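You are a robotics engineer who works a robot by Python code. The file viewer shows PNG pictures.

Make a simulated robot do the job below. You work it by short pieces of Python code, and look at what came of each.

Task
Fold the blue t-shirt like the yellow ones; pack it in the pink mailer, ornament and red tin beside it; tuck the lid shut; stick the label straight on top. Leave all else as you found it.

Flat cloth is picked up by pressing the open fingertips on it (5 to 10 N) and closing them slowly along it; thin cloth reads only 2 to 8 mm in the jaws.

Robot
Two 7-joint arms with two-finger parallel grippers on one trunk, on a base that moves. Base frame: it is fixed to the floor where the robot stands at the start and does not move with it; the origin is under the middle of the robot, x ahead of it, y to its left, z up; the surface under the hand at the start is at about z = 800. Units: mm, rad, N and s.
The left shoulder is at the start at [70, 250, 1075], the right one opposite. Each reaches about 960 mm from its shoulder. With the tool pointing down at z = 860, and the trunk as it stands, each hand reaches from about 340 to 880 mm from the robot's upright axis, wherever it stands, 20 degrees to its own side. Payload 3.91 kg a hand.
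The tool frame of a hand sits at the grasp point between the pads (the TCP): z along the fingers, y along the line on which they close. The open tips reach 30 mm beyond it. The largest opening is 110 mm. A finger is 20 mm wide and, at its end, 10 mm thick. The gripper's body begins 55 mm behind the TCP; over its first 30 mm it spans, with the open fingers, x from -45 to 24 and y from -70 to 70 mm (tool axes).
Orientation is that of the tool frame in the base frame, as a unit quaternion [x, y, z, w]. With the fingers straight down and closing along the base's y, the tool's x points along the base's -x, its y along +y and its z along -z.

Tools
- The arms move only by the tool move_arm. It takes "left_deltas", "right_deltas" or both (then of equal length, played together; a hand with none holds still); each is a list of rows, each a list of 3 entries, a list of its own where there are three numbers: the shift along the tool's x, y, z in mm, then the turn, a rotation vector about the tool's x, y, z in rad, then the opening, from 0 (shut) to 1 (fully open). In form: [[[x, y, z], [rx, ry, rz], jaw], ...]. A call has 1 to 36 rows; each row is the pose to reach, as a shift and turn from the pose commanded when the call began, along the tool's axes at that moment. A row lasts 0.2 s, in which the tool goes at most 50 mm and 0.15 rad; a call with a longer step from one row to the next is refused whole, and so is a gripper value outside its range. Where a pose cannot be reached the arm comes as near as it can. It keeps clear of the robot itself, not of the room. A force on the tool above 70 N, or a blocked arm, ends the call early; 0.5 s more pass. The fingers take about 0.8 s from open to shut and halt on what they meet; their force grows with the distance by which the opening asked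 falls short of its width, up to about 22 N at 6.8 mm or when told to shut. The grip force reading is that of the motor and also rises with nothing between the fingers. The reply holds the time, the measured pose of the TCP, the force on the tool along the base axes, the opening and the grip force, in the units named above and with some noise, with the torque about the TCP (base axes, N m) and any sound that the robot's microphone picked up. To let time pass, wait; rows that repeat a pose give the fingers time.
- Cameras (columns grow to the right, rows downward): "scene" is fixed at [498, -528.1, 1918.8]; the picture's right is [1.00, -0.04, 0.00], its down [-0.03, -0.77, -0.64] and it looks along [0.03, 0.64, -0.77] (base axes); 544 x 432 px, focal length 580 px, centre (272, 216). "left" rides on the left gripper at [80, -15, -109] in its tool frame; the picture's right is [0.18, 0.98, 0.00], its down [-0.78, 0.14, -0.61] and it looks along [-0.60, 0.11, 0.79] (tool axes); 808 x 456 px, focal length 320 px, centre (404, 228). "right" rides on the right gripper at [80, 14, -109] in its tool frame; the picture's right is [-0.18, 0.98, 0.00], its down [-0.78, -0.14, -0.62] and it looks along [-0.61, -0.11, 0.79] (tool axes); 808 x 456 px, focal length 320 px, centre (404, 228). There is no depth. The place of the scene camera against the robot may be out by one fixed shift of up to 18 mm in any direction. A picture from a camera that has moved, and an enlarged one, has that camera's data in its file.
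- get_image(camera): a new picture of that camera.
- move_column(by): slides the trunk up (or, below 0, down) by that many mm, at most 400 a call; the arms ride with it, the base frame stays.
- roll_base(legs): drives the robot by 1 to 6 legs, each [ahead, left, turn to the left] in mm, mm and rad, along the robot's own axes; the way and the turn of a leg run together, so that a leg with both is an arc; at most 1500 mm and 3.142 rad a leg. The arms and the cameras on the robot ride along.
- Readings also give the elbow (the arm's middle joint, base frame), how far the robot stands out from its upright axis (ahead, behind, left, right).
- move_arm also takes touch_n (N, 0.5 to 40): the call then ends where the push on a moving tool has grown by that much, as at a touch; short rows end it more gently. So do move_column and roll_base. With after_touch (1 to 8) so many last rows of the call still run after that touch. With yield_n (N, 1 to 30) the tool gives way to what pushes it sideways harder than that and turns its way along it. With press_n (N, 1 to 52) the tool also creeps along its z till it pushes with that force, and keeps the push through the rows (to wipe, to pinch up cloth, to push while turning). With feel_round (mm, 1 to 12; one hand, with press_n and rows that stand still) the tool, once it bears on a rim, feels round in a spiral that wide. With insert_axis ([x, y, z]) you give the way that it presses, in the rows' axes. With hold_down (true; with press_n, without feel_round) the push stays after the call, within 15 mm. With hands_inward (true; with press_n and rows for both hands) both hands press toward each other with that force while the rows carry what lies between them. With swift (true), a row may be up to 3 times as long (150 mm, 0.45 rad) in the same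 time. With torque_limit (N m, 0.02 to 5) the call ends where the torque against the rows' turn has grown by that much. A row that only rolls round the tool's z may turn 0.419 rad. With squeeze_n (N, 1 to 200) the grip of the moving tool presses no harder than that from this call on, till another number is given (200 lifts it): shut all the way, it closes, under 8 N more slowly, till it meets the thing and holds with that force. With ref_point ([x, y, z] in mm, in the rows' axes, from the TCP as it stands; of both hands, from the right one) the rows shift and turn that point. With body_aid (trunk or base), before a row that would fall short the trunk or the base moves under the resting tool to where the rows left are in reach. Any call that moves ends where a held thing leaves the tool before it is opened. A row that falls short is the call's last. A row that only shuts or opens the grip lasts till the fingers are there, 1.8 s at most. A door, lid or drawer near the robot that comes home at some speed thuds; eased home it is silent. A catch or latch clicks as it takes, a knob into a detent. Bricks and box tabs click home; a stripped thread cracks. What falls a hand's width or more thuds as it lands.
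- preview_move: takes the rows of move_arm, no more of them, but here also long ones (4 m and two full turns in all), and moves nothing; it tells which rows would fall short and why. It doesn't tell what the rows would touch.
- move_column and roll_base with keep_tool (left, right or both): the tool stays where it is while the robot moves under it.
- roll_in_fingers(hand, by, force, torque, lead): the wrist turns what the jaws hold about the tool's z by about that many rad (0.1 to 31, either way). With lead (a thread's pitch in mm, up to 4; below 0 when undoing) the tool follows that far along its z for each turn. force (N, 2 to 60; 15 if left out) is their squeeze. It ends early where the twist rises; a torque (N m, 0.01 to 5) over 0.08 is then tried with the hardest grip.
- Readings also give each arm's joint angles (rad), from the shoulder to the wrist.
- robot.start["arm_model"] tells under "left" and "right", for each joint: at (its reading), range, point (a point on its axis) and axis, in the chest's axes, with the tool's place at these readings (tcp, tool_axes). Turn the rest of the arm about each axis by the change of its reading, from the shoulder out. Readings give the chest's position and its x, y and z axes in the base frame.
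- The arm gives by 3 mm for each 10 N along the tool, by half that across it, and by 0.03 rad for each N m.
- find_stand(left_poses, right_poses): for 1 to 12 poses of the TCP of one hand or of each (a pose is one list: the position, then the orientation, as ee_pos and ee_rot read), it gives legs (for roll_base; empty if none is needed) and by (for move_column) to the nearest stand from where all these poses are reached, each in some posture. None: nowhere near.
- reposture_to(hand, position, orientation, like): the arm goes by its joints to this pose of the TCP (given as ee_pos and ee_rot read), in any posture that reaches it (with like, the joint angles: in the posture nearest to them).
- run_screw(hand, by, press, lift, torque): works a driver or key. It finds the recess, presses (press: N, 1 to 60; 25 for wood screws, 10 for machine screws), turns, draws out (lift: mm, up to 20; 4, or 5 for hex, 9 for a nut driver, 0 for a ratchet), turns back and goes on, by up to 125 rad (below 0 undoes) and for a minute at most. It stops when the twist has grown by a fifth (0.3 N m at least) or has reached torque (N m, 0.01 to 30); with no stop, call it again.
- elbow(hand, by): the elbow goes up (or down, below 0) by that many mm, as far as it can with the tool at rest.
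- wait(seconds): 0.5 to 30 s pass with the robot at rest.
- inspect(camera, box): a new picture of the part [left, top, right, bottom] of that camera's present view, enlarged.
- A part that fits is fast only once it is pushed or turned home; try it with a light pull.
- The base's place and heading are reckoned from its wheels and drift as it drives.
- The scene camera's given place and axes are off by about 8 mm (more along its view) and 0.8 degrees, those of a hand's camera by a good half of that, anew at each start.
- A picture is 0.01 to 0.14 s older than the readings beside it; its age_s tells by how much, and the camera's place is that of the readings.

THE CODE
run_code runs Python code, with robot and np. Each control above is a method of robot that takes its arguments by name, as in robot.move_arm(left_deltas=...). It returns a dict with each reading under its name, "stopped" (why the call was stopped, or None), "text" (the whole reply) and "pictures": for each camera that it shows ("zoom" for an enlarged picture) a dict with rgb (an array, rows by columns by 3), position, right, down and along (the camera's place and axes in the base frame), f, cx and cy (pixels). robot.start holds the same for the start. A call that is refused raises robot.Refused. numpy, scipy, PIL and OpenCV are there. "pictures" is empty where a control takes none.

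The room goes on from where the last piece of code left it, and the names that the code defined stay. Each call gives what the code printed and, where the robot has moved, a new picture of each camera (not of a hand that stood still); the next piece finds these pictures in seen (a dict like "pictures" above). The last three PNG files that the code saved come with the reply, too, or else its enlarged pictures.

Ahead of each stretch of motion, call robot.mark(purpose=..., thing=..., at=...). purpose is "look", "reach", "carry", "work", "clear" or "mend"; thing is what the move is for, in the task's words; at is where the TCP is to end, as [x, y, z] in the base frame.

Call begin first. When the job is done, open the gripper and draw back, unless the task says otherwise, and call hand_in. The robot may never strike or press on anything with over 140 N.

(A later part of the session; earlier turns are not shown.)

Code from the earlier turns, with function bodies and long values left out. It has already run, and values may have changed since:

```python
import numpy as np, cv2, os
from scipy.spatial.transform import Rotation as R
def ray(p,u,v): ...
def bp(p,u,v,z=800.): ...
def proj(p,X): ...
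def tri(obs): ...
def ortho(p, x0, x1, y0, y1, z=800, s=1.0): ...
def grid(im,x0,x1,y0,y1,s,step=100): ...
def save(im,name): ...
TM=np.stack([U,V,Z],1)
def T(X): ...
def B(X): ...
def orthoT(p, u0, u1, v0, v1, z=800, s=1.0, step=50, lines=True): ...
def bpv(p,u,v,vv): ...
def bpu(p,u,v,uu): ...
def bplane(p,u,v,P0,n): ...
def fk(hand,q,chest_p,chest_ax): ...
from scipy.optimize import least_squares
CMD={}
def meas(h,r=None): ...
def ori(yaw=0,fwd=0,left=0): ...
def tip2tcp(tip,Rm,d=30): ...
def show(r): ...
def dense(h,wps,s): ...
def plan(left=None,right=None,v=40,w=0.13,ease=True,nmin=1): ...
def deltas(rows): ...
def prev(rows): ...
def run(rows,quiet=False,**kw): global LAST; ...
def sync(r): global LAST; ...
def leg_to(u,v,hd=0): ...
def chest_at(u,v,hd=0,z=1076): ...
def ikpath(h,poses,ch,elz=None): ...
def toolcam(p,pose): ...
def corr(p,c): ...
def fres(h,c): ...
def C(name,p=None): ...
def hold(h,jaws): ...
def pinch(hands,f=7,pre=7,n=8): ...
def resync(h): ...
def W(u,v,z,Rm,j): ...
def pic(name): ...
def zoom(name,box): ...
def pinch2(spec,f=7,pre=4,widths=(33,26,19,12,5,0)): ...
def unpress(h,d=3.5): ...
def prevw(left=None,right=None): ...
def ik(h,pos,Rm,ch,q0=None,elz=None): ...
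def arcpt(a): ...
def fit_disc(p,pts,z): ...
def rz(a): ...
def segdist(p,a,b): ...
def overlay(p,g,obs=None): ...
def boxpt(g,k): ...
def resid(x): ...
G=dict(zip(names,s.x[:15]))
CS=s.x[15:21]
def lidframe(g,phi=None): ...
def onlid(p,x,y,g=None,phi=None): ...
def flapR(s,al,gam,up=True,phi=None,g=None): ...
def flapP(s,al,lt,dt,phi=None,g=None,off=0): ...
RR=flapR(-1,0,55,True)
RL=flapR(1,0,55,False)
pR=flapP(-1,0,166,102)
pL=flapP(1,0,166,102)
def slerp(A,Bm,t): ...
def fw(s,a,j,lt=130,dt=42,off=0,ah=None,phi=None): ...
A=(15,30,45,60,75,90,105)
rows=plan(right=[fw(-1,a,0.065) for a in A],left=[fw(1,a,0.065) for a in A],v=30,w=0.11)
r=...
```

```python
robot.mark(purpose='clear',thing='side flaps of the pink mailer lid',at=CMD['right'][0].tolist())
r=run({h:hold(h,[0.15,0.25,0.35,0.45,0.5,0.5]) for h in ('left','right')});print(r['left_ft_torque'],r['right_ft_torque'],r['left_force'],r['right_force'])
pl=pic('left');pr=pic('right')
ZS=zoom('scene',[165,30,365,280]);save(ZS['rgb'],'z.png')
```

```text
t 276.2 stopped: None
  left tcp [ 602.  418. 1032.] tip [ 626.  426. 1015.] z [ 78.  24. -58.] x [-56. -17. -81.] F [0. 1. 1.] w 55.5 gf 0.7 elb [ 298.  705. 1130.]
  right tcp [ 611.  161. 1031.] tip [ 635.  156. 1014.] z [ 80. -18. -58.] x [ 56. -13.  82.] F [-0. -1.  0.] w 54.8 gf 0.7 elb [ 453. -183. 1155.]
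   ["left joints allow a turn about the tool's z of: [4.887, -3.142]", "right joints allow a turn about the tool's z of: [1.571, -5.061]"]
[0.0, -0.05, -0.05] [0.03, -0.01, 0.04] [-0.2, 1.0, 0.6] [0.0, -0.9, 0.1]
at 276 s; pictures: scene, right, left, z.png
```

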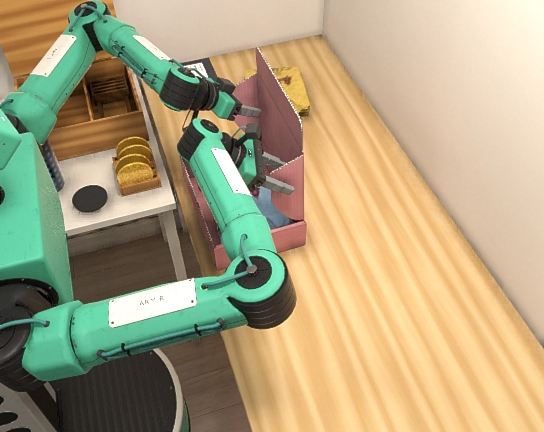

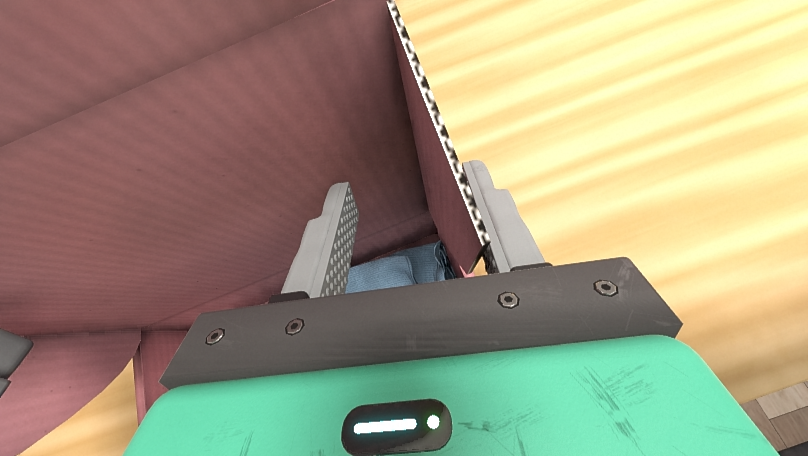

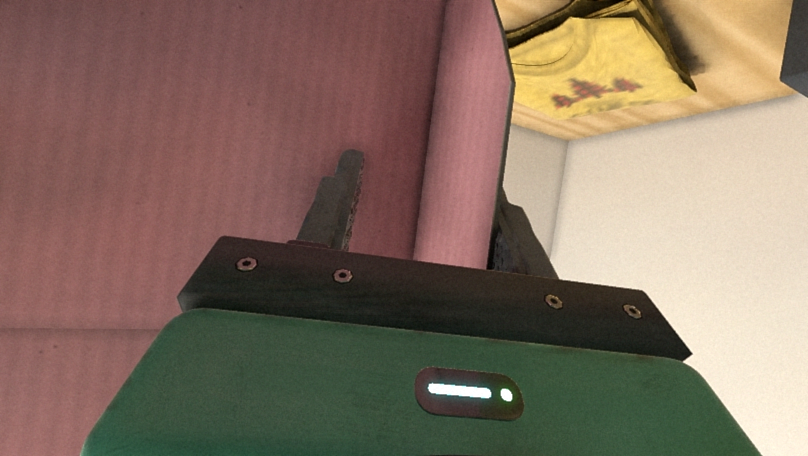

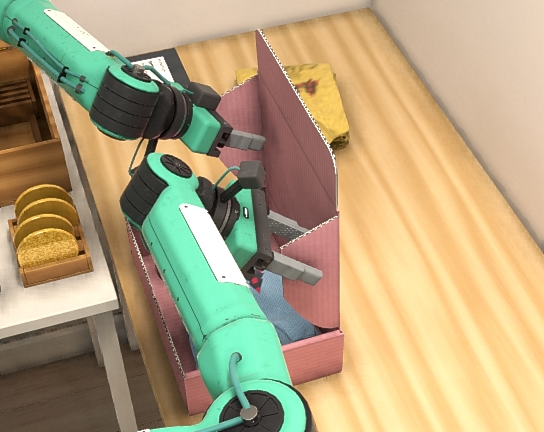

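```python
def fitflap(p,s,xy,lt=183,dt=75,phi=88.5):
    best=min(((np.linalg.norm(np.array(proj(p,B(flapP(s,a,lt,dt,phi=ph))))-xy),a,ph) for a in np.arange(30,150,0.5) for ph in np.arange(phi-4,phi+4,0.25)))
    return best
print('right now',fitflap(pr,-1,(487,243)),'pressed',fitflap(pr,-1,(397,262)))
print('left now',fitflap(pl,1,(514,82),lt=91,dt=76))
zr=zoom('right',[340,0,600,300]);save(zr['rgb'],'zr.png')
def draw(p,al,ar,phi,beta=0,g=None):
    g=g or G;im=np.ascontiguousarray(p['rgb']).copy();O,l,b,n=lidframe(g,phi)
    def line(P,c=(0,255,0)):
        Q=[]
        for a_,b_ in zip(P[:-1],P[1:]):
            for t in np.linspace(0,1,12):
                X=B(a_+(b_-a_)*t)
                if (X-p['position'])@p['along']>15: Q.append(proj(p,X))
        if len(Q)>1: cv2.polylines(im,[np.array(Q).round().astype(np.int32)],False,c,1)
    for s,a in ((1,al),(-1,ar)):
        line([flapP(s,a,*x,phi=phi,g=g) for x in [(212,0),(183,75),(91,76),(66,67),(33,46),(13,29),(0,9),(0,0),(212,0)]])
    t=np.cos(np.radians(beta))*l+np.sin(np.radians(beta))*n
    line([O+212*l+145*b,O+212*l-145*b]);line([O+212*l+140*b,O+212*l+73*t+136*b,O+212*l+73*t-136*b,O+212*l-140*b],(255,255,0))
    line([boxpt(g,k) for k in ('rfr','rfl','rbl','rbr','rfr')],(0,0,255))
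    return im
save(draw(pr,75,75,88.5),'r.png');save(draw(pl,75,75,88.5),'l.png')
```

```text
right now (np.float64(1.0953013448195914), np.float64(84.5), np.float64(85.5)) pressed (np.float64(0.733591650159158), np.float64(106.0), np.float64(86.5))
left now (np.float64(0.6114949167920422), np.float64(83.5), np.float64(88.25))
at 276 s; pictures: zr.png, r.png, l.png
```

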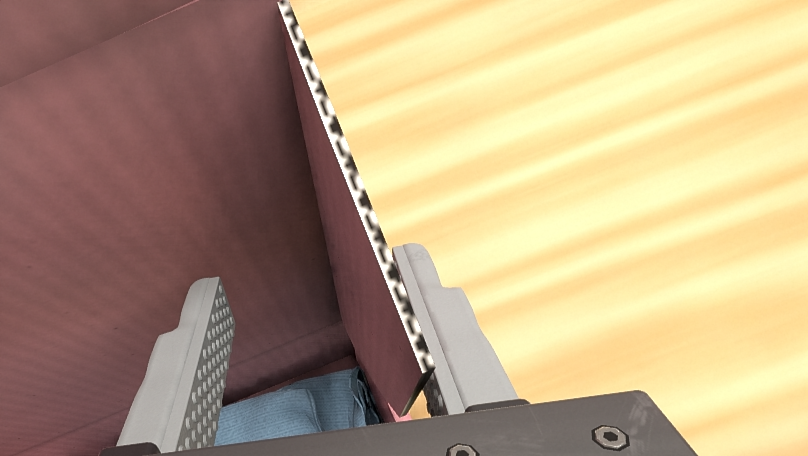

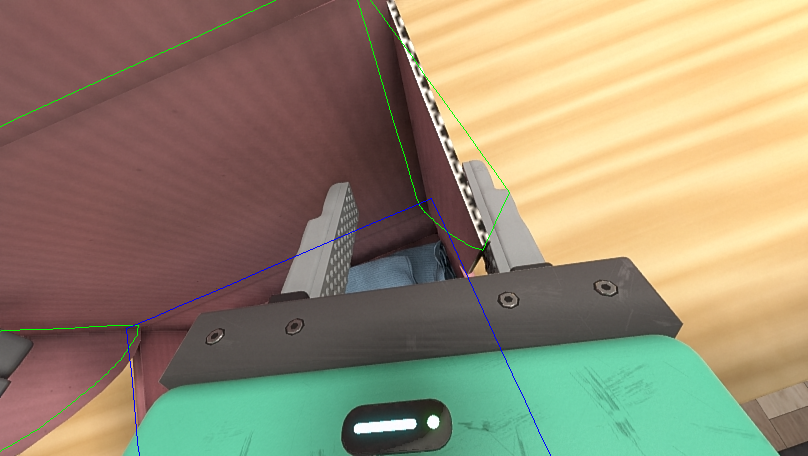

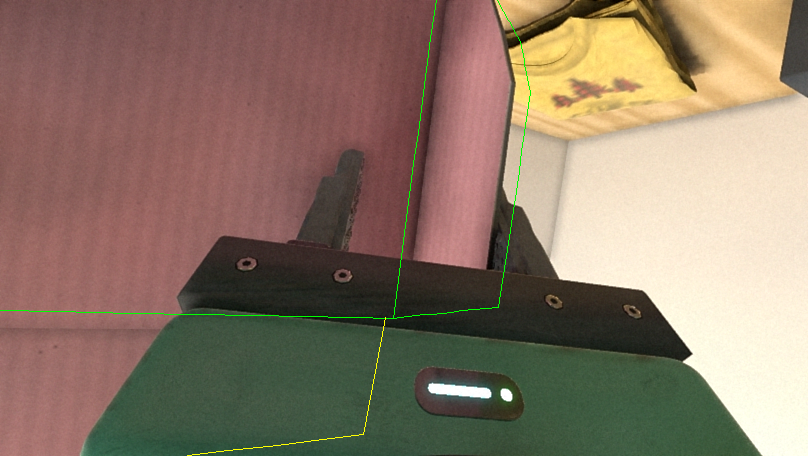

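```python
np.set_printoptions(suppress=True,precision=1,linewidth=200)
def ldist(p,A,Bq,xy):
    # signed pixel distance of xy from the image of the 3D line A-Bq (table frame)
    c=p['position'];nn=np.cross(B(A)-c,B(Bq)-c);d=p['along']+(xy[0]-p['cx'])/p['f']*p['right']+(xy[1]-p['cy'])/p['f']*p['down']
    return p['f']*(nn@d)/np.hypot(nn@p['right'],nn@p['down'])
ZSc=corr(ZS,CS)
def res(x,show=False):
    g=dict(G);g['cu'],g['cv'],g['yaw'],g['phi'],g['Wl']=x[:5];al,ar=x[5:7];oR=x[7:10];oL=x[10:13]
    O,l,b,n=lidframe(g);F=lambda s,a,lt,dt:flapP(s,a,lt,dt,g=g);e=[]
    for xy in [(0,147),(334,0)]: e.append(ldist(pr,F(1,0,212,0)+oR,F(-1,0,212,0)+oR,xy))
    e.append(ldist(pr,F(-1,ar,212,0)+oR,F(-1,ar,183,75)+oR,(391,0)))
    e+=list(np.array(proj(pr,B(F(-1,ar,183,75)+oR)))-(487,243))
    for xy in [(399,80),(428,205)]: e.append(0.5*ldist(pr,F(-1,0,0,-1.5)+oR,F(-1,0,212,-1.5)+oR,xy))
    e.append(ldist(pr,F(1,0,0,-1.5)+oR,F(1,0,212,-1.5)+oR,(0,331)));e+=list(np.array(proj(pr,B(F(1,0,0,0)+oR)))-(140,329))
    for xy in [(444,0),(414,260)]: e.append(0.5*ldist(pl,F(1,0,0,-1.5)+oL,F(1,0,212,-1.5)+oL,xy))
    for xy in [(0,327),(168,330)]: e.append(ldist(pl,F(1,0,212,0)+oL,F(-1,0,212,0)+oL,xy))
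    for xy in [(513,90),(493,240)]: e.append(ldist(pl,F(1,al,91,75)+oL,F(1,al,183,75)+oL,xy))
    for k,xy in (('rfr',(192,375)),('rbr',(343,331)),('rfl',(128,215)),('ttl',(259,30)),('ljr',(339,215)),('bfr',(196,414)),('bbr',(342,370))): e+=list(0.7*(np.array(proj(ZSc,B(boxpt(g,k))))-xy))
    e+=list(0.7*(np.array(proj(ZSc,B(F(-1,ar,183,75))))-(281,249)))
    e+=list(oR/2.5)+list(oL/2.5)
    if show: print(np.array(e))
    return np.array(e)
s=least_squares(res,[G['cu'],G['cv'],G['yaw'],88,145,80,80,0,0,0,0,0,0]);print(s.x);res(s.x,True)
G2=dict(G);G2['cu'],G2['cv'],G2['yaw'],G2['phi'],G2['Wl']=s.x[:5]
save(draw(pr,s.x[5],s.x[6],G2['phi'],g=G2),'r.png');save(draw(pl,s.x[5],s.x[6],G2['phi'],g=G2),'l.png');save(draw(ZSc,s.x[5],s.x[6],G2['phi'],g=G2),'z.png')
```

```text
[560.4 289.4   1.2  87.1 148.1  91.1  89.7  -1.6  -4.3   0.2  -3.3   3.5   4.1]
[-0.7  0.5  0.1 -0.1 -0.3 -0.1  0.9  2.9 -0.9 -4.   0.2 -1.   1.2 -1.7 -0.7  0.7 -3.5  1.3  2.   0.9 -0.2  0.7 -0.  -0.8  1.4 -1.1 -3.  -0.3  0.9 -0.2  0.9 -0.5 -0.6 -1.7  0.1 -1.3  1.4  1.6]
at 276 s; pictures: r.png, l.png, z.png
```

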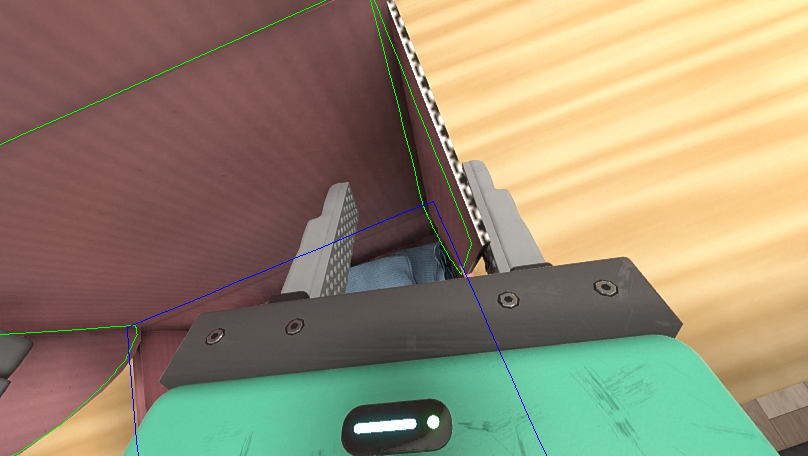

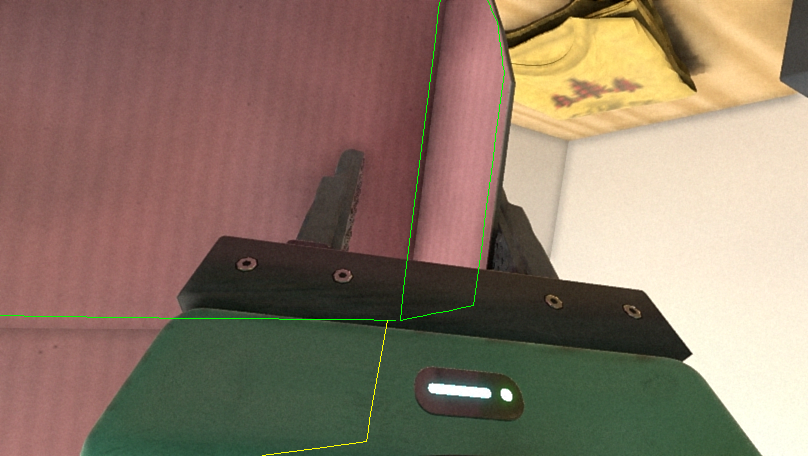

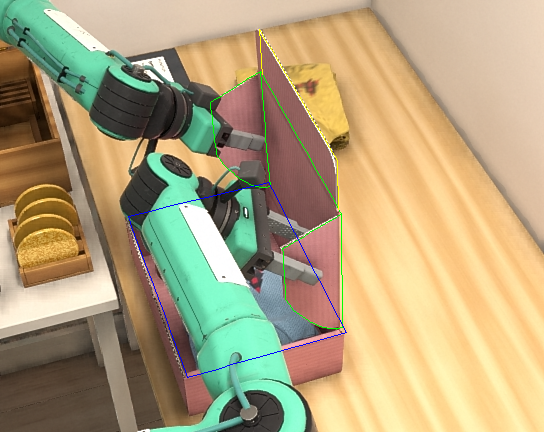

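```python
r=run({h:hold(h,[0.6,0.7,0.75,0.75]) for h in ('left','right')});print(r['left_ft_torque'],r['right_ft_torque'],r['left_force'],r['right_force'])
pl=pic('left');pr=pic('right')
ZS=zoom('scene',[165,30,365,280]);save(ZS['rgb'],'z.png')
```

```text
t 277.6 stopped: None
  left tcp [ 602.2  418.  1031.8] tip [ 625.6  425.2 1014.4] z [ 78.  24. -58.] x [-56. -16. -81.] F [0.4 0.8 0.3] w 83.0 gf 0.2 elb [ 297.9  703.9 1129.9]
  right tcp [ 611.   161.5 1031.3] tip [ 634.8  156.1 1013.9] z [ 79. -18. -58.] x [ 56. -13.  81.] F [-0.7 -1.3 -0.1] w 82.5 gf 0.7 elb [ 453.3 -183.2 1155. ]
   ["left joints allow a turn about the tool's z of: [4.887, -3.142]", "right joints allow a turn about the tool's z of: [1.571, -5.061]"]
[0.03, -0.07, -0.05] [0.06, -0.02, 0.05] [0.1, 0.9, 0.3] [-0.3, -1.4, -0.1]
at 278 s; pictures: scene, right, left, z.png
```

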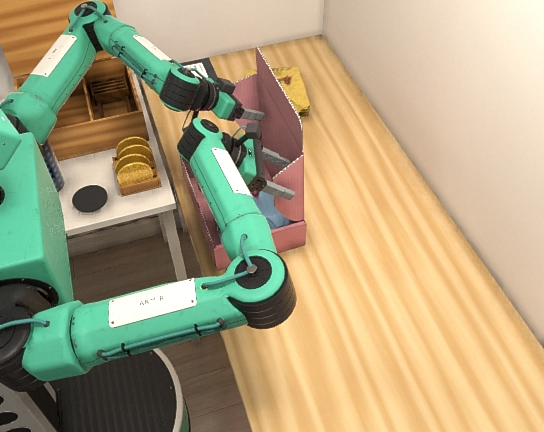

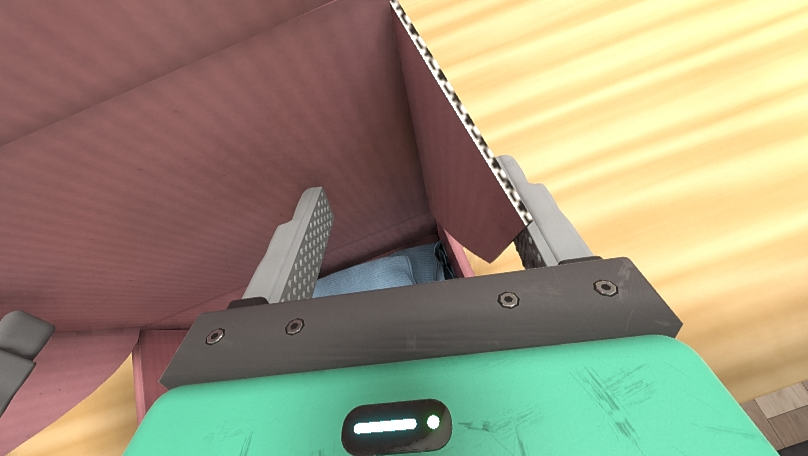

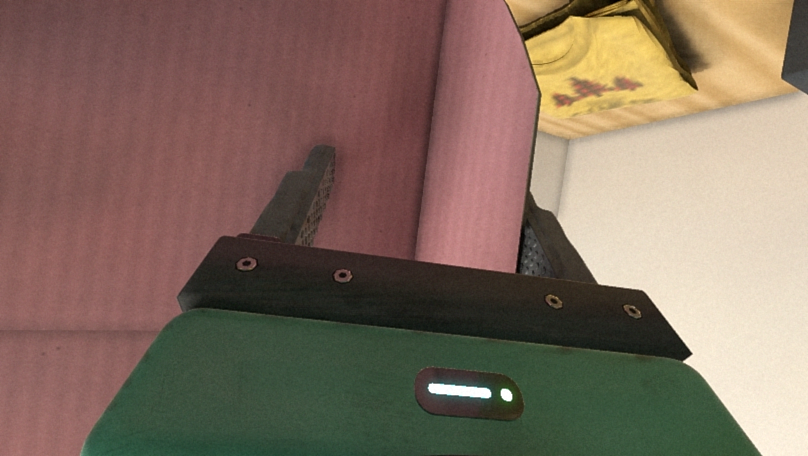

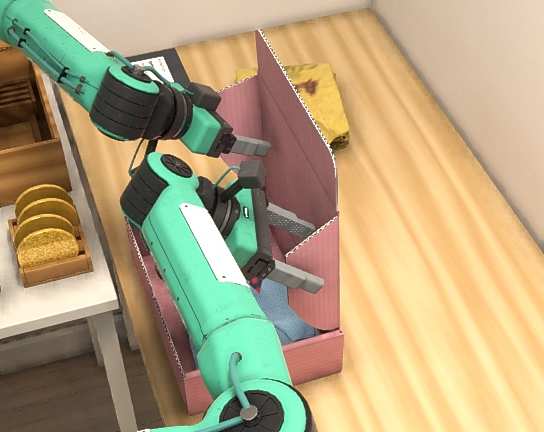

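```python
r=robot.wait(seconds=1.0);LAST=r;F79={h:(T(r[h+'_force']),T(np.array(r[h+'_ft_torque'])*100)) for h in ('left','right')};print(F79,r['left_grip_force'],r['right_grip_force'])
G=G2
def tuckR(beta,psi,phi,g=None):
    O,l,b,n=lidframe(g or G,phi);be=np.radians(beta);ps=np.radians(psi)
    t=np.cos(be)*l+np.sin(be)*n
    z=-(np.cos(ps)*t+np.sin(ps)*b);x=np.cos(ps)*b-np.sin(ps)*t;return TM@np.c_[x,np.cross(z,x),z]
def tuckP(beta,r_,b0,phi,g=None,off=0):
    O,l,b,n=lidframe(g or G,phi);be=np.radians(beta)
    return O+212*l+r_*(np.cos(be)*l+np.sin(be)*n)+b0*b+off*(np.sin(be)*l-np.cos(be)*n)
np.set_printoptions(suppress=True,precision=0,linewidth=200)
ch=(np.array(LAST['chest position']),LAST['chest axes'])
print(LAST['left_joint angles'])
for psi,b0 in ((0,40),(15,30),(30,0)):
    print('psi',psi)
    ikpath('left',[(tip2tcp(tuckP(be,r_,b0,ph),tuckR(be,psi,ph)),tuckR(be,psi,ph)) for be,r_,ph in ((0,95,87),(0,45,87),(30,45,85),(60,45,83),(85,45,82))],ch)
```

```text
{'left': (array([0.3, 0.9, 0.6]), array([-1.4, -4.8, -6. ])), 'right': (array([-0.6, -1.2,  0. ]), array([ 3.3, -3.1,  5. ]))} 0.3 0.2
[1.819, 0.981, -1.628, 2.206, 0.806, -1.555, 1.501]
psi 0
left [ 650.  331. 1222.] err 0.0 q [2.05, 0.46, -1.45, 1.17, 1.82, -2.01, -0.77] elb [ 383.  552. 1243.] wr [ 626.  331. 1417.]
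left [ 653.  331. 1172.] err 0.0 q [1.99, 0.51, -1.47, 1.28, 1.81, -1.94, -0.73] elb [ 387.  569. 1218.] wr [ 628.  331. 1367.]
left [ 607.  330. 1158.] err 0.0 q [1.98, 0.75, -1.41, 1.86, 1.43, -1.65, -0.46] elb [ 341.  647. 1194.] wr [ 483.  328. 1319.]
left [ 573.  330. 1125.] err 0.0 q [1.86, 0.89, -1.46, 2.29, 0.78, -1.52, -0.17] elb [ 317.  686. 1149.] wr [ 383.  326. 1205.]
left [ 564.  329. 1091.] err 0.0 q [1.67, 0.91, -1.63, 2.44, 0.01, -1.54, 0.03] elb [ 319.  694. 1095.] wr [ 359.  326. 1087.]
psi 15
left [ 651.  329. 1221.] err 0.0 q [1.85, 0.5, -1.09, 1.2, 1.77, -2.01, -0.7] elb [ 403.  566. 1180.] wr [ 625.  378. 1409.]
left [ 653.  329. 1171.] err 0.0 q [1.77, 0.55, -1.1, 1.31, 1.75, -1.94, -0.68] elb [ 402.  584. 1149.] wr [ 628.  378. 1360.]
left [ 607.  328. 1157.] err 0.0 q [1.68, 0.78, -1.03, 1.87, 1.42, -1.62, -0.58] elb [ 355.  658. 1112.] wr [ 486.  375. 1313.]
left [ 574.  327. 1124.] err 0.0 q [1.48, 0.95, -1.03, 2.29, 0.82, -1.34, -0.43] elb [ 307.  704. 1057.] wr [ 389.  373. 1202.]
left [ 565.  327. 1091.] err 0.0 q [1.18, 1.02, -1.08, 2.43, 0.06, -1.13, -0.28] elb [274. 719. 993.] wr [ 366.  373. 1087.]
psi 30
left [ 651.  306. 1218.] err 0.0 q [1.74, 0.52, -0.94, 1.25, 1.84, -1.87, -0.64] elb [ 408.  575. 1142.] wr [ 626.  401. 1388.]
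left [ 654.  306. 1168.] err 0.0 q [1.65, 0.57, -0.95, 1.35, 1.82, -1.8, -0.64] elb [ 405.  590. 1110.] wr [ 628.  401. 1338.]
left [ 609.  305. 1154.] err 0.0 q [1.52, 0.77, -0.88, 1.87, 1.49, -1.47, -0.65] elb [ 358.  657. 1069.] wr [ 498.  399. 1295.]
left [ 577.  305. 1123.] err 0.0 q [1.28, 0.94, -0.83, 2.25, 0.96, -1.12, -0.63] elb [ 304.  702. 1011.] wr [ 409.  397. 1193.]
left [ 568.  305. 1091.] err 0.0 q [0.91, 0.96, -0.74, 2.37, 0.3, -0.81, -0.6] elb [260. 707. 932.] wr [ 387.  396. 1088.]
at 279 s; pictures: scene
```

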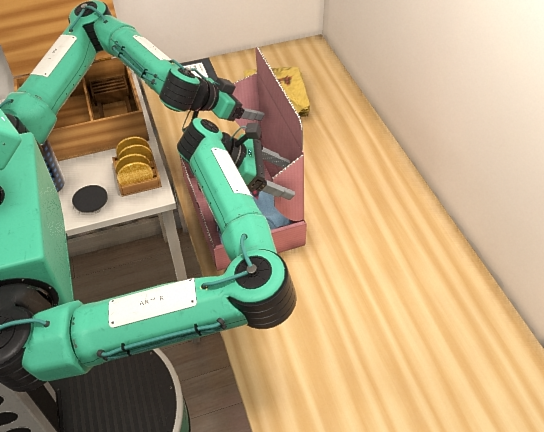

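```python
from scipy.spatial import cKDTree
def _box(x,y,z,st=8):
    ax=[np.linspace(a,b,max(2,int(abs(b-a)/st)+1)) for a,b in (x,y,z)]
    P=np.stack(np.meshgrid(*ax,indexing='ij'),-1);m=np.zeros(P.shape[:3],bool);m[[0,-1]]=1;m[:,[0,-1]]=1;m[:,:,[0,-1]]=1
    return P[m]
def handpts(h,j):
    w=55*j;s=-1 if h=='left' else 1
    f=np.vstack([_box((-10,10),(k*w,k*(w+10)),(10,30),4) for k in (1,-1)]+[_box((-10,10),(k*w,k*(w+17)),(-55,10),5) for k in (1,-1)])
    bd=np.vstack([_box((-45,24),(-70,70),(-85,-55)),_box((-45,30),(-68,68),(-130,-85)),_box((-48,48),(-48,48),(-245,-130))])
    cm=_box((40,110),(s*15-25,s*15+25),(-135,-88))
    return {'fing':f,'body':bd,'cam':cm}
def prof(l): return np.interp(l,[0,13,33,66,91,183,212],[9,29,46,67,76,75,0])
def scenepts(phi,al,ar,beta,g=None):
    g=g or G;O,l,b,n=lidframe(g,phi);D={}
    L,Bb=np.meshgrid(np.arange(0,213,4.),np.arange(-148,149,4.));D['lid']=O+L.reshape(-1,1)*l+Bb.reshape(-1,1)*b
    t=np.cos(np.radians(beta))*l+np.sin(np.radians(beta))*n
    L,Bb=np.meshgrid(np.linspace(0,73,19),np.arange(-138,139,4.));D['tuck']=O+212*l+L.reshape(-1,1)*t+Bb.reshape(-1,1)*b
    for nm,s,a in (('fl',1,al),('fr',-1,ar)):
        f=s*np.cos(np.radians(a))*b+np.sin(np.radians(a))*n
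        D[nm]=np.array([O+x*l+s*g['Wl']*b+d*f for x in np.arange(0,213,4.) for d in np.linspace(0,prof(x),20)])
    P=_box((-g['D']/2,g['D']/2),(-g['Wd']/2,g['Wd']/2),(0,g['H']),4);P=P[(abs(P[:,0])>g['D']/2-4.5)|(abs(P[:,1])>g['Wd']/2-9)]
    D['box']=P@rz(g['yaw']).T+[g['cu'],g['cv'],g['z0']]
    return {k:cKDTree(v) for k,v in D.items()}
def clear(h,row,S):
    p,Rm,j=row;A=TM.T@Rm;out={}
    for k,P in handpts(h,j).items():
        X=p+P@A.T;d=min((tr.query(X)[0].min(),nm) for nm,tr in S.items());out[k]=(round(d[0]),d[1])
    return out
def check(rows,S,every=1):
    for h,rs in rows.items():
        for i,row in enumerate(rs):
            if i%every==0 or i==len(rs)-1: print(h,i,row[0]+30*T(row[1][:,2]),clear(h,row,S))
RR=flapR(-1,0,55,True,phi=90);RL=flapR(1,0,55,False,phi=90)
RT0=tuckR(15,12,87);pT=tuckP(0,94,35,87)
Lw=[W(572,432,1045,flapR(1,92,55,False),0.7),W(560,400,1140,slerp(flapR(1,92,55,False),RT0,0.45),0.55),W(610,350,1203,slerp(flapR(1,92,55,False),RT0,0.85),0.42),W(*pT,RT0,0.4)]
Rw=[W(580,146,1040,flapR(-1,92,55,True),0.7),W(556,110,1052,flapR(-1,60,55,True,phi=90),0.4),W(560,70,1056,flapR(-1,25,55,True,phi=90),0.1),W(580,52,1056,RR,0.0)]
rows=plan(left=Lw,right=Rw,v=35)
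check(rows,scenepts(87,70,70,0));prev(rows)
```

```text
left 0 [ 616.  427. 1020.] {'fing': (1, 'fl'), 'body': (44, 'fl'), 'cam': (106, 'fl')}
left 1 [ 595.  430. 1028.] {'fing': (5, 'fl'), 'body': (64, 'fl'), 'cam': (118, 'box')}
left 2 [ 572.  432. 1044.] {'fing': (13, 'fl'), 'body': (88, 'fl'), 'cam': (133, 'box')}
left 3 [ 570.  429. 1061.] {'fing': (13, 'fl'), 'body': (98, 'fl'), 'cam': (141, 'fl')}
left 4 [ 567.  425. 1078.] {'fing': (22, 'fl'), 'body': (107, 'fl'), 'cam': (146, 'fl')}
left 5 [ 565.  419. 1094.] {'fing': (33, 'fl'), 'body': (115, 'fl'), 'cam': (153, 'fl')}
left 6 [ 563.  413. 1109.] {'fing': (48, 'fl'), 'body': (119, 'tuck'), 'cam': (161, 'fl')}
left 7 [ 562.  407. 1125.] {'fing': (63, 'fl'), 'body': (117, 'tuck'), 'cam': (170, 'fl')}
left 8 [ 560.  401. 1139.] {'fing': (65, 'tuck'), 'body': (120, 'tuck'), 'cam': (179, 'fl')}
left 9 [ 562.  393. 1153.] {'fing': (61, 'tuck'), 'body': (122, 'tuck'), 'cam': (185, 'tuck')}
left 10 [ 568.  384. 1168.] {'fing': (56, 'tuck'), 'body': (123, 'tuck'), 'cam': (177, 'tuck')}
left 11 [ 578.  375. 1182.] {'fing': (52, 'tuck'), 'body': (121, 'tuck'), 'cam': (170, 'tuck')}
left 12 [ 590.  365. 1194.] {'fing': (48, 'tuck'), 'body': (122, 'tuck'), 'cam': (163, 'tuck')}
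left 13 [ 603.  355. 1202.] {'fing': (46, 'tuck'), 'body': (124, 'tuck'), 'cam': (155, 'tuck')}
left 14 [ 615.  346. 1203.] {'fing': (42, 'tuck'), 'body': (121, 'tuck'), 'cam': (145, 'tuck')}
left 15 [ 627.  339. 1201.] {'fing': (37, 'tuck'), 'body': (116, 'tuck'), 'cam': (136, 'tuck')}
left 16 [ 639.  333. 1198.] {'fing': (34, 'tuck'), 'body': (109, 'tuck'), 'cam': (127, 'tuck')}
left 17 [ 648.  328. 1194.] {'fing': (30, 'tuck'), 'body': (102, 'tuck'), 'cam': (121, 'tuck')}
left 18 [ 652.  326. 1191.] {'fing': (25, 'tuck'), 'body': (98, 'tuck'), 'cam': (116, 'tuck')}
right 0 [ 625.  155. 1020.] {'fing': (1, 'fr'), 'body': (41, 'fr'), 'cam': (64, 'tuck')}
right 1 [ 604.  152. 1029.] {'fing': (4, 'fr'), 'body': (61, 'fr'), 'cam': (90, 'tuck')}
right 2 [ 581.  146. 1040.] {'fing': (12, 'fr'), 'body': (84, 'fr'), 'cam': (118, 'fr')}
right 3 [ 574.  140. 1044.] {'fing': (16, 'fr'), 'body': (90, 'fr'), 'cam': (124, 'fr')}
right 4 [ 568.  135. 1047.] {'fing': (19, 'fr'), 'body': (95, 'fr'), 'cam': (128, 'fr')}
right 5 [ 564.  129. 1049.] {'fing': (22, 'fr'), 'body': (99, 'fr'), 'cam': (132, 'fr')}
right 6 [ 561.  123. 1050.] {'fing': (25, 'fr'), 'body': (102, 'fr'), 'cam': (135, 'fr')}
right 7 [ 558.  117. 1051.] {'fing': (27, 'fr'), 'body': (105, 'fr'), 'cam': (138, 'fr')}
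right 8 [ 556.  111. 1052.] {'fing': (30, 'fr'), 'body': (108, 'fr'), 'cam': (141, 'fr')}
right 9 [ 555.  103. 1053.] {'fing': (33, 'fr'), 'body': (111, 'fr'), 'cam': (144, 'fr')}
right 10 [ 555.   96. 1054.] {'fing': (36, 'fr'), 'body': (114, 'fr'), 'cam': (147, 'fr')}
right 11 [ 556.   89. 1055.] {'fing': (39, 'fr'), 'body': (118, 'fr'), 'cam': (151, 'fr')}
right 12 [ 557.   81. 1055.] {'fing': (43, 'fr'), 'body': (122, 'fr'), 'cam': (154, 'fr')}
right 13 [ 559.   74. 1056.] {'fing': (48, 'fr'), 'body': (126, 'fr'), 'cam': (156, 'tuck')}
right 14 [ 561.   67. 1056.] {'fing': (51, 'fr'), 'body': (129, 'fr'), 'cam': (156, 'tuck')}
right 15 [ 566.   62. 1056.] {'fing': (54, 'fr'), 'body': (131, 'fr'), 'cam': (153, 'tuck')}
right 16 [ 572.   57. 1056.] {'fing': (56, 'fr'), 'body': (133, 'fr'), 'cam': (150, 'tuck')}
right 17 [ 577.   53. 1056.] {'fing': (58, 'fr'), 'body': (134, 'fr'), 'cam': (147, 'tuck')}
right 18 [ 580.   52. 1056.] {'fing': (58, 'fr'), 'body': (135, 'fr'), 'cam': (146, 'tuck')}
preview 19 rows: every row is in reach
at 279 s; pictures: scene
```

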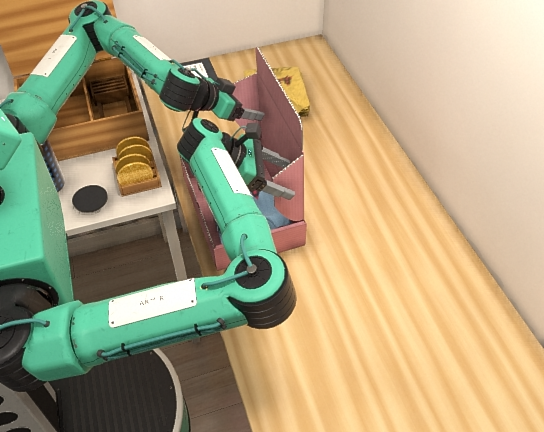

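```python
Lw=[W(590,445,1034,flapR(1,90,55,False),0.9),W(556,410,1135,slerp(flapR(1,90,55,False),RT0,0.42),0.6),W(606,352,1203,slerp(flapR(1,90,55,False),RT0,0.85),0.42),W(*pT,RT0,0.4)]
Rw=[W(598,133,1032,flapR(-1,90,55,True),0.9),W(558,104,1052,flapR(-1,60,55,True,phi=90),0.5),W(562,68,1056,flapR(-1,25,55,True,phi=90),0.1),W(582,48,1056,RR,0.0)]
rows=plan(left=Lw,right=Rw,v=35)
if prev(rows):
    robot.mark(purpose='reach',thing='front tuck flap of the pink mailer lid',at=B(tip2tcp(pT,RT0)).tolist())
    r=run(rows);print(r['left_ft_torque'],r['right_ft_torque'])
    pl=pic('left');pr=pic('right')
    ZS=zoom('scene',[165,30,365,280]);ZSc=corr(ZS,CS)
    save(draw(pl,55,55,87),'l.png');save(draw(pr,55,55,87),'r.png');save(draw(ZSc,55,55,87),'z.png')
```

```text
preview 19 rows: every row is in reach
t 283.0 stopped: None
  left tcp [ 643.  333. 1218.] tip [ 652.  327. 1190.] z [ 31. -20. -93.] x [  4.  98. -20.] F [0. 1. 0.] w 45.5 gf 0.1 elb [ 349.  613. 1239.]
  right tcp [ 582.   24. 1072.] tip [ 581.   48. 1055.] z [ -2.  82. -57.] x [-2. 57. 82.] F [-0. -0. -0.] w 44.5 gf 0.0 elb [ 343. -409. 1076.]
   ["left joints allow a turn about the tool's z of: [2.269, -3.84]", "right joints allow a turn about the tool's z of: [4.538, -2.443]"]
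[-0.05, -0.03, -0.04] [0.05, 0.03, -0.04]
at 283 s; pictures: scene, right, left, l.png, r.png, z.png
```

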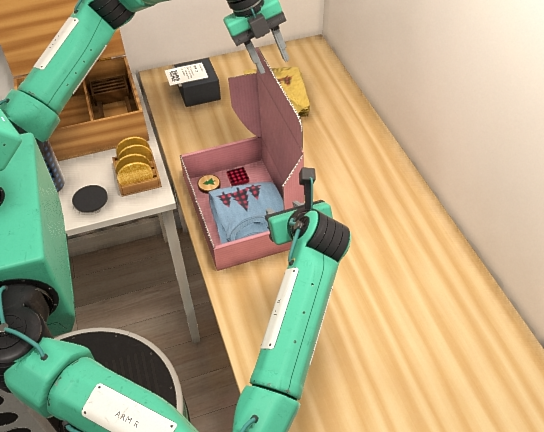

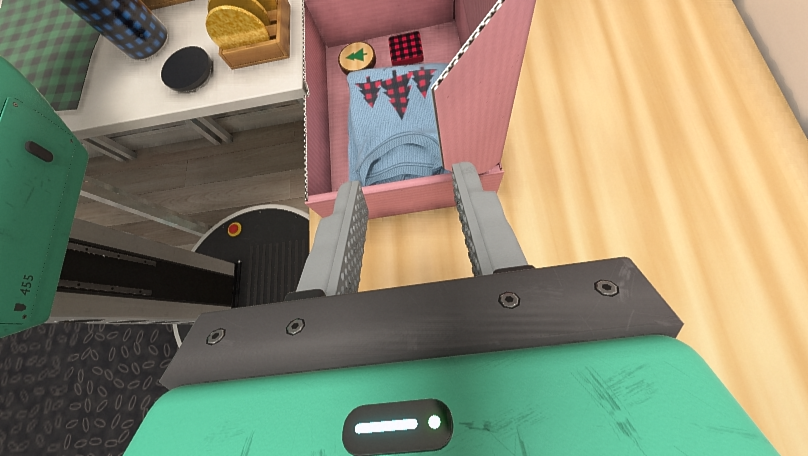

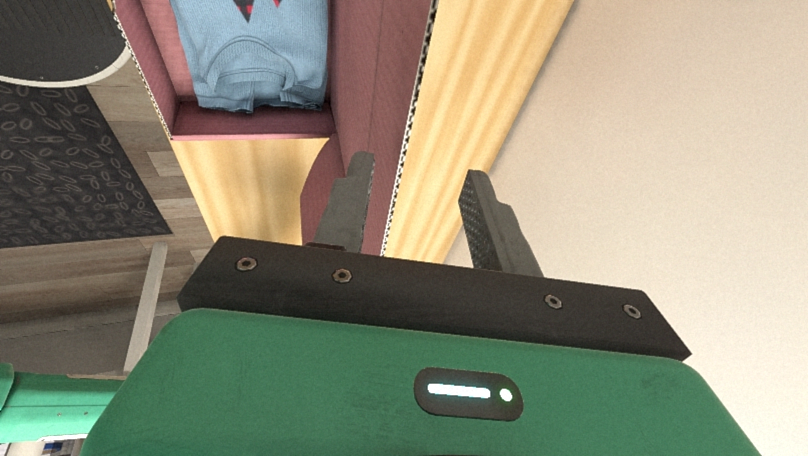

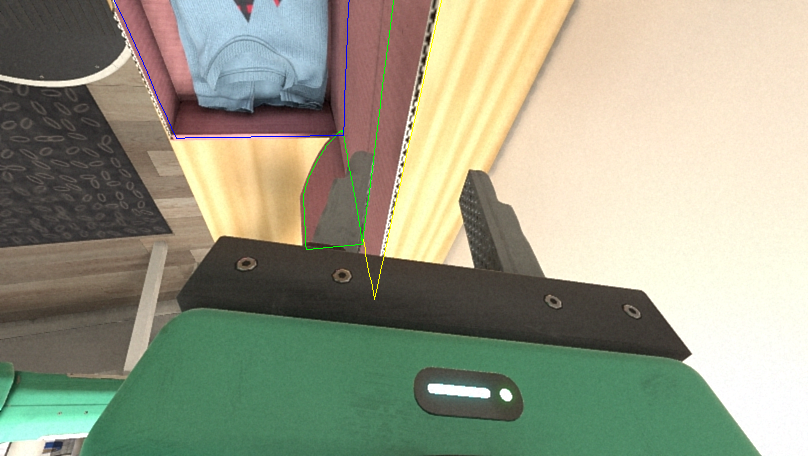

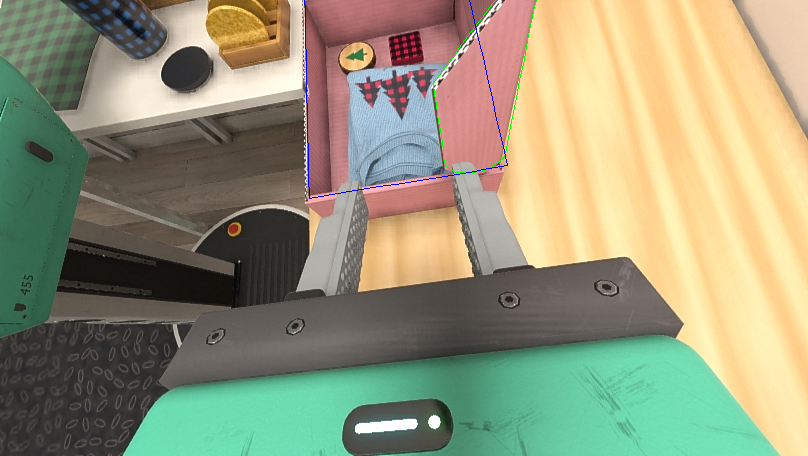

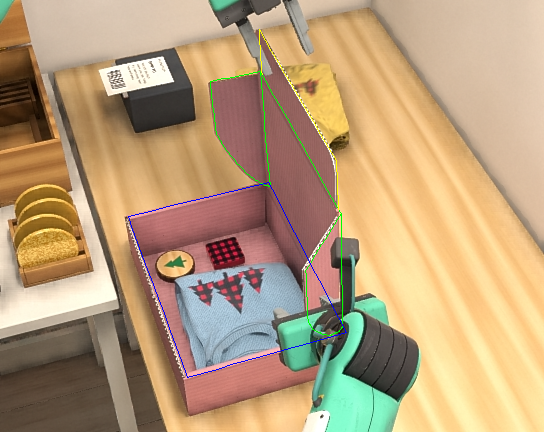

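```python
def tw(bh,be,r_,ph,j,off=0): return W(*tuckP(be,r_,35,ph,off=off),tuckR(bh,12,ph),j)
def tpress(be,r_,ph,j,bh=90):
    Rm=tuckR(bh,12,ph);up=tuckP(bh,0,0,ph,off=1)-tuckP(bh,0,0,ph)
    return W(*(tuckP(be,r_,35,ph,off=1.5)-55*j*up),Rm,j)
rows=plan(left=[tw(13,0,68,86.8,0.33),tw(9,0,44,86.8,0.05)],v=22);rows['left'].append(rows['left'][-1])
robot.mark(purpose='reach',thing='front tuck flap of the pink mailer lid',at=B(rows['left'][-1][0]).tolist())
r=run(rows,squeeze_n=18)
wp=[tw(b_,b_-9,44,ph,0.05,off=1) for b_,ph in ((25,86),(45,85),(65,84),(88,83))]+[tpress(100,45,82.5,0.18),tpress(115,46,82,0.28),tpress(128,47,82,0.34)]
rows=plan(left=wp,v=28,w=0.11)
check(rows,scenepts(82,55,55,128),every=50)
if not r['stopped'] and prev(rows):
    robot.mark(purpose='work',thing='front tuck flap of the pink mailer lid',at=B(wp[-1][0]).tolist())
    r=run(rows);print(r['left_ft_torque'])
    pl=pic('left');pr=pic('right')
    ZS=zoom('scene',[165,30,365,280]);ZSc=corr(ZS,CS)
    save(draw(pl,55,55,82,128),'l.png');save(draw(ZSc,55,55,82,128),'z.png')
```

```text
t 284.8 stopped: None
  left tcp [ 648.  333. 1169.] tip [ 654.  327. 1140.] z [ 21. -20. -96.] x [  2.  98. -20.] F [-0. -0.  2.] w 5.0 gf 4.9 elb [ 360.  613. 1216.]
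  right tcp [ 582.   23. 1072.] tip [ 581.   47. 1055.] z [ -2.  82. -57.] x [-1. 57. 82.] F [ 0. -0. -0.] w 17.5 gf 0.1 elb [ 342. -408. 1075.]
   ["left joints allow a turn about the tool's z of: [2.269, -3.84]"]
left 0 [ 652.  326. 1141.] {'fing': (40, 'lid'), 'body': (119, 'lid'), 'cam': (135, 'fl')}
left 17 [ 608.  325. 1044.] {'fing': (1, 'tuck'), 'body': (59, 'tuck'), 'cam': (73, 'fl')}
preview 18 rows: every row is in reach
t 289.0 stopped: None
  left tcp [ 577.  331. 1040.] tip [ 606.  326. 1045.] z [ 97. -19.  15.] x [18. 98.  3.] F [-1.  1.  6.] w 38.5 gf 2.9 elb [ 290.  715. 1061.]
  right tcp [ 582.   23. 1071.] tip [ 581.   48. 1054.] z [ -2.  82. -57.] x [-1. 57. 82.] F [-0. -0.  0.] w 0.0 gf 0.1 elb [ 342. -409. 1079.]
   ["left joints allow a turn about the tool's z of: [3.665, -4.712]"]
[0.13, -0.3, -0.06]
at 289 s; pictures: scene, right, left, l.png, z.png
```

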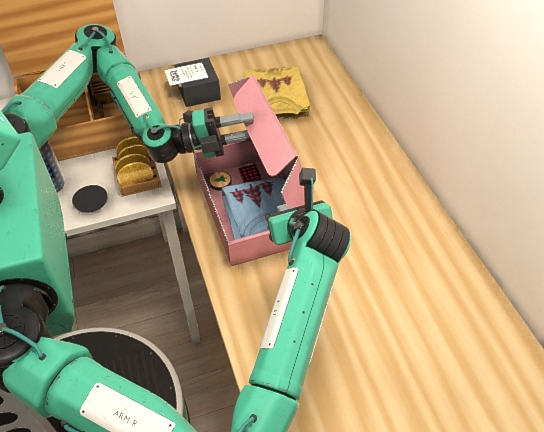

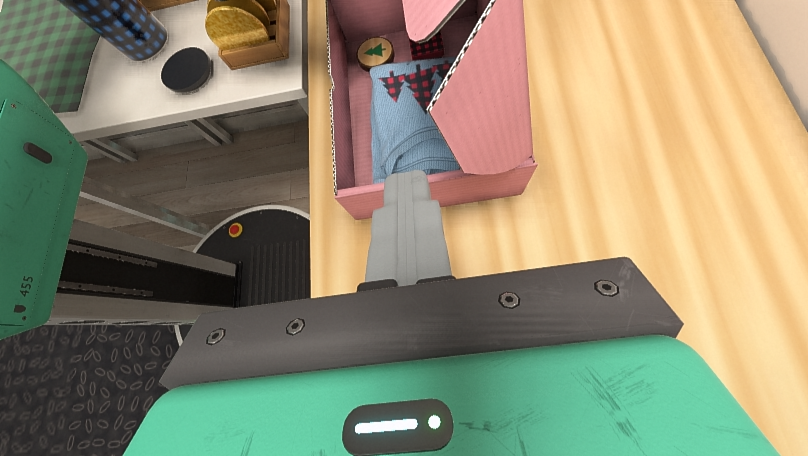

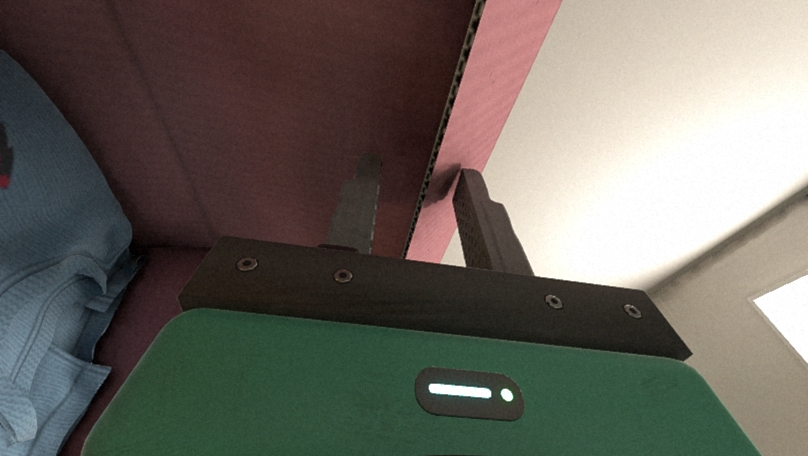

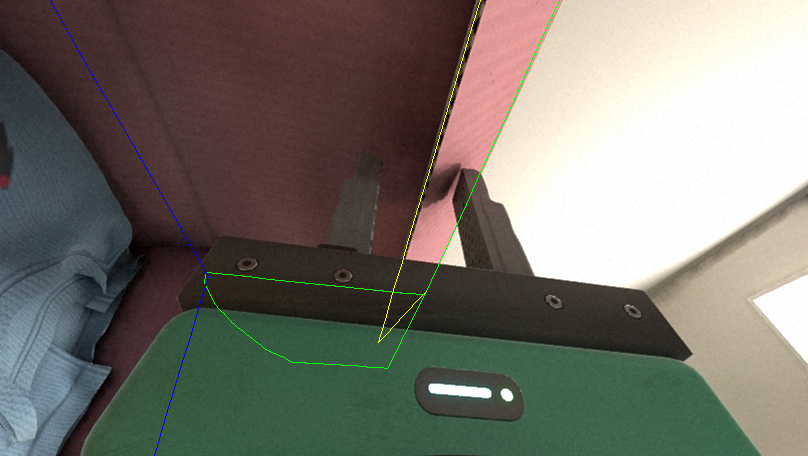

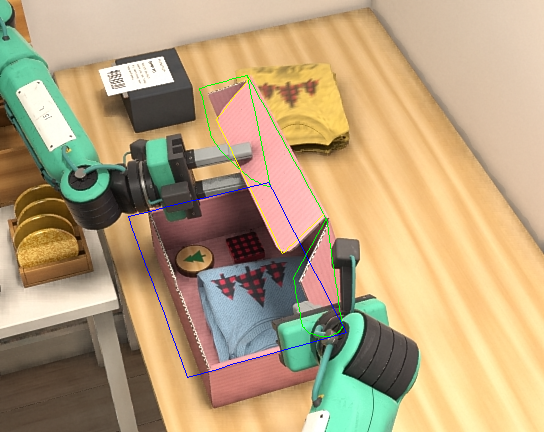

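```python
np.set_printoptions(suppress=True,precision=1,linewidth=200)
def kp(g,k):
    s={'r':-1,'l':1}[k[-1]]
    if k[:2] in ('bf','bb','rf','rb'): return boxpt(g,k)
    if k[:2]=='lj': return flapP(s,0,212,0,g=g)
    if k[:2]=='fc': return flapP(s,g['a'+k[-1]],183,75,g=g)
    if k[:2]=='fs': return flapP(s,g['a'+k[-1]],91,76,g=g)
    if k[:2]=='tt': return tuckP(g['beta'],73,s*136,g['phi'],g=g)
def fitbox(obs,g0,free=('cu','cv','yaw','phi','al','ar','beta'),prior=2.5):
    def mk(x):
        g=dict(g0);g.update(zip(free,x));return g
    def f(x):
        g=mk(x);e=[]
        for i,(p,d) in enumerate(obs):
            o=x[len(free)+3*i:len(free)+3*i+3]
            for k,xy in d.items(): e+=list(0.7*(np.array(proj(p,B(kp(g,k)+o)))-xy))
            e+=list(o/prior)
        return np.r_[e,0.01*(x[:len(free)]-[g0[k] for k in free])]
    s=least_squares(f,[g0[k] for k in free]+[0]*(3*len(obs)))
    print({k:round(float(v),1) for k,v in zip(free,s.x)},'offs',s.x[len(free):],'rms %.1f'%np.sqrt(np.mean(s.fun**2)));return mk(s.x)
def dr(p,g): return draw(p,g['al'],g['ar'],g['phi'],g['beta'],g)
G.update(al=55,ar=55,beta=125)
G3=fitbox([(ZSc,dict(rfr=(210,370),bfr=(214,407),rfl=(149,210),ttl=(216,121),ttr=(283,252),ljl=(248,80),ljr=(327,219),fcr=(300,277))),(pr,dict(rfr=(334,196),bfr=(356,220),rbr=(537,165),bbr=(523,194),fcr=(428,111)))],G)
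save(dr(ZSc,G3),'z.png');save(dr(pr,G3),'r.png');save(dr(pl,G3),'l.png')
```

```text
{'cu': 590.6, 'cv': 289.1, 'yaw': 1.3, 'phi': 75.2, 'al': 55.0, 'ar': 55.6, 'beta': 117.7} offs [-0.4  3.4 -1.   0.4 -3.4 -0.2] rms 1.0
at 289 s; pictures: z.png, r.png, l.png
```

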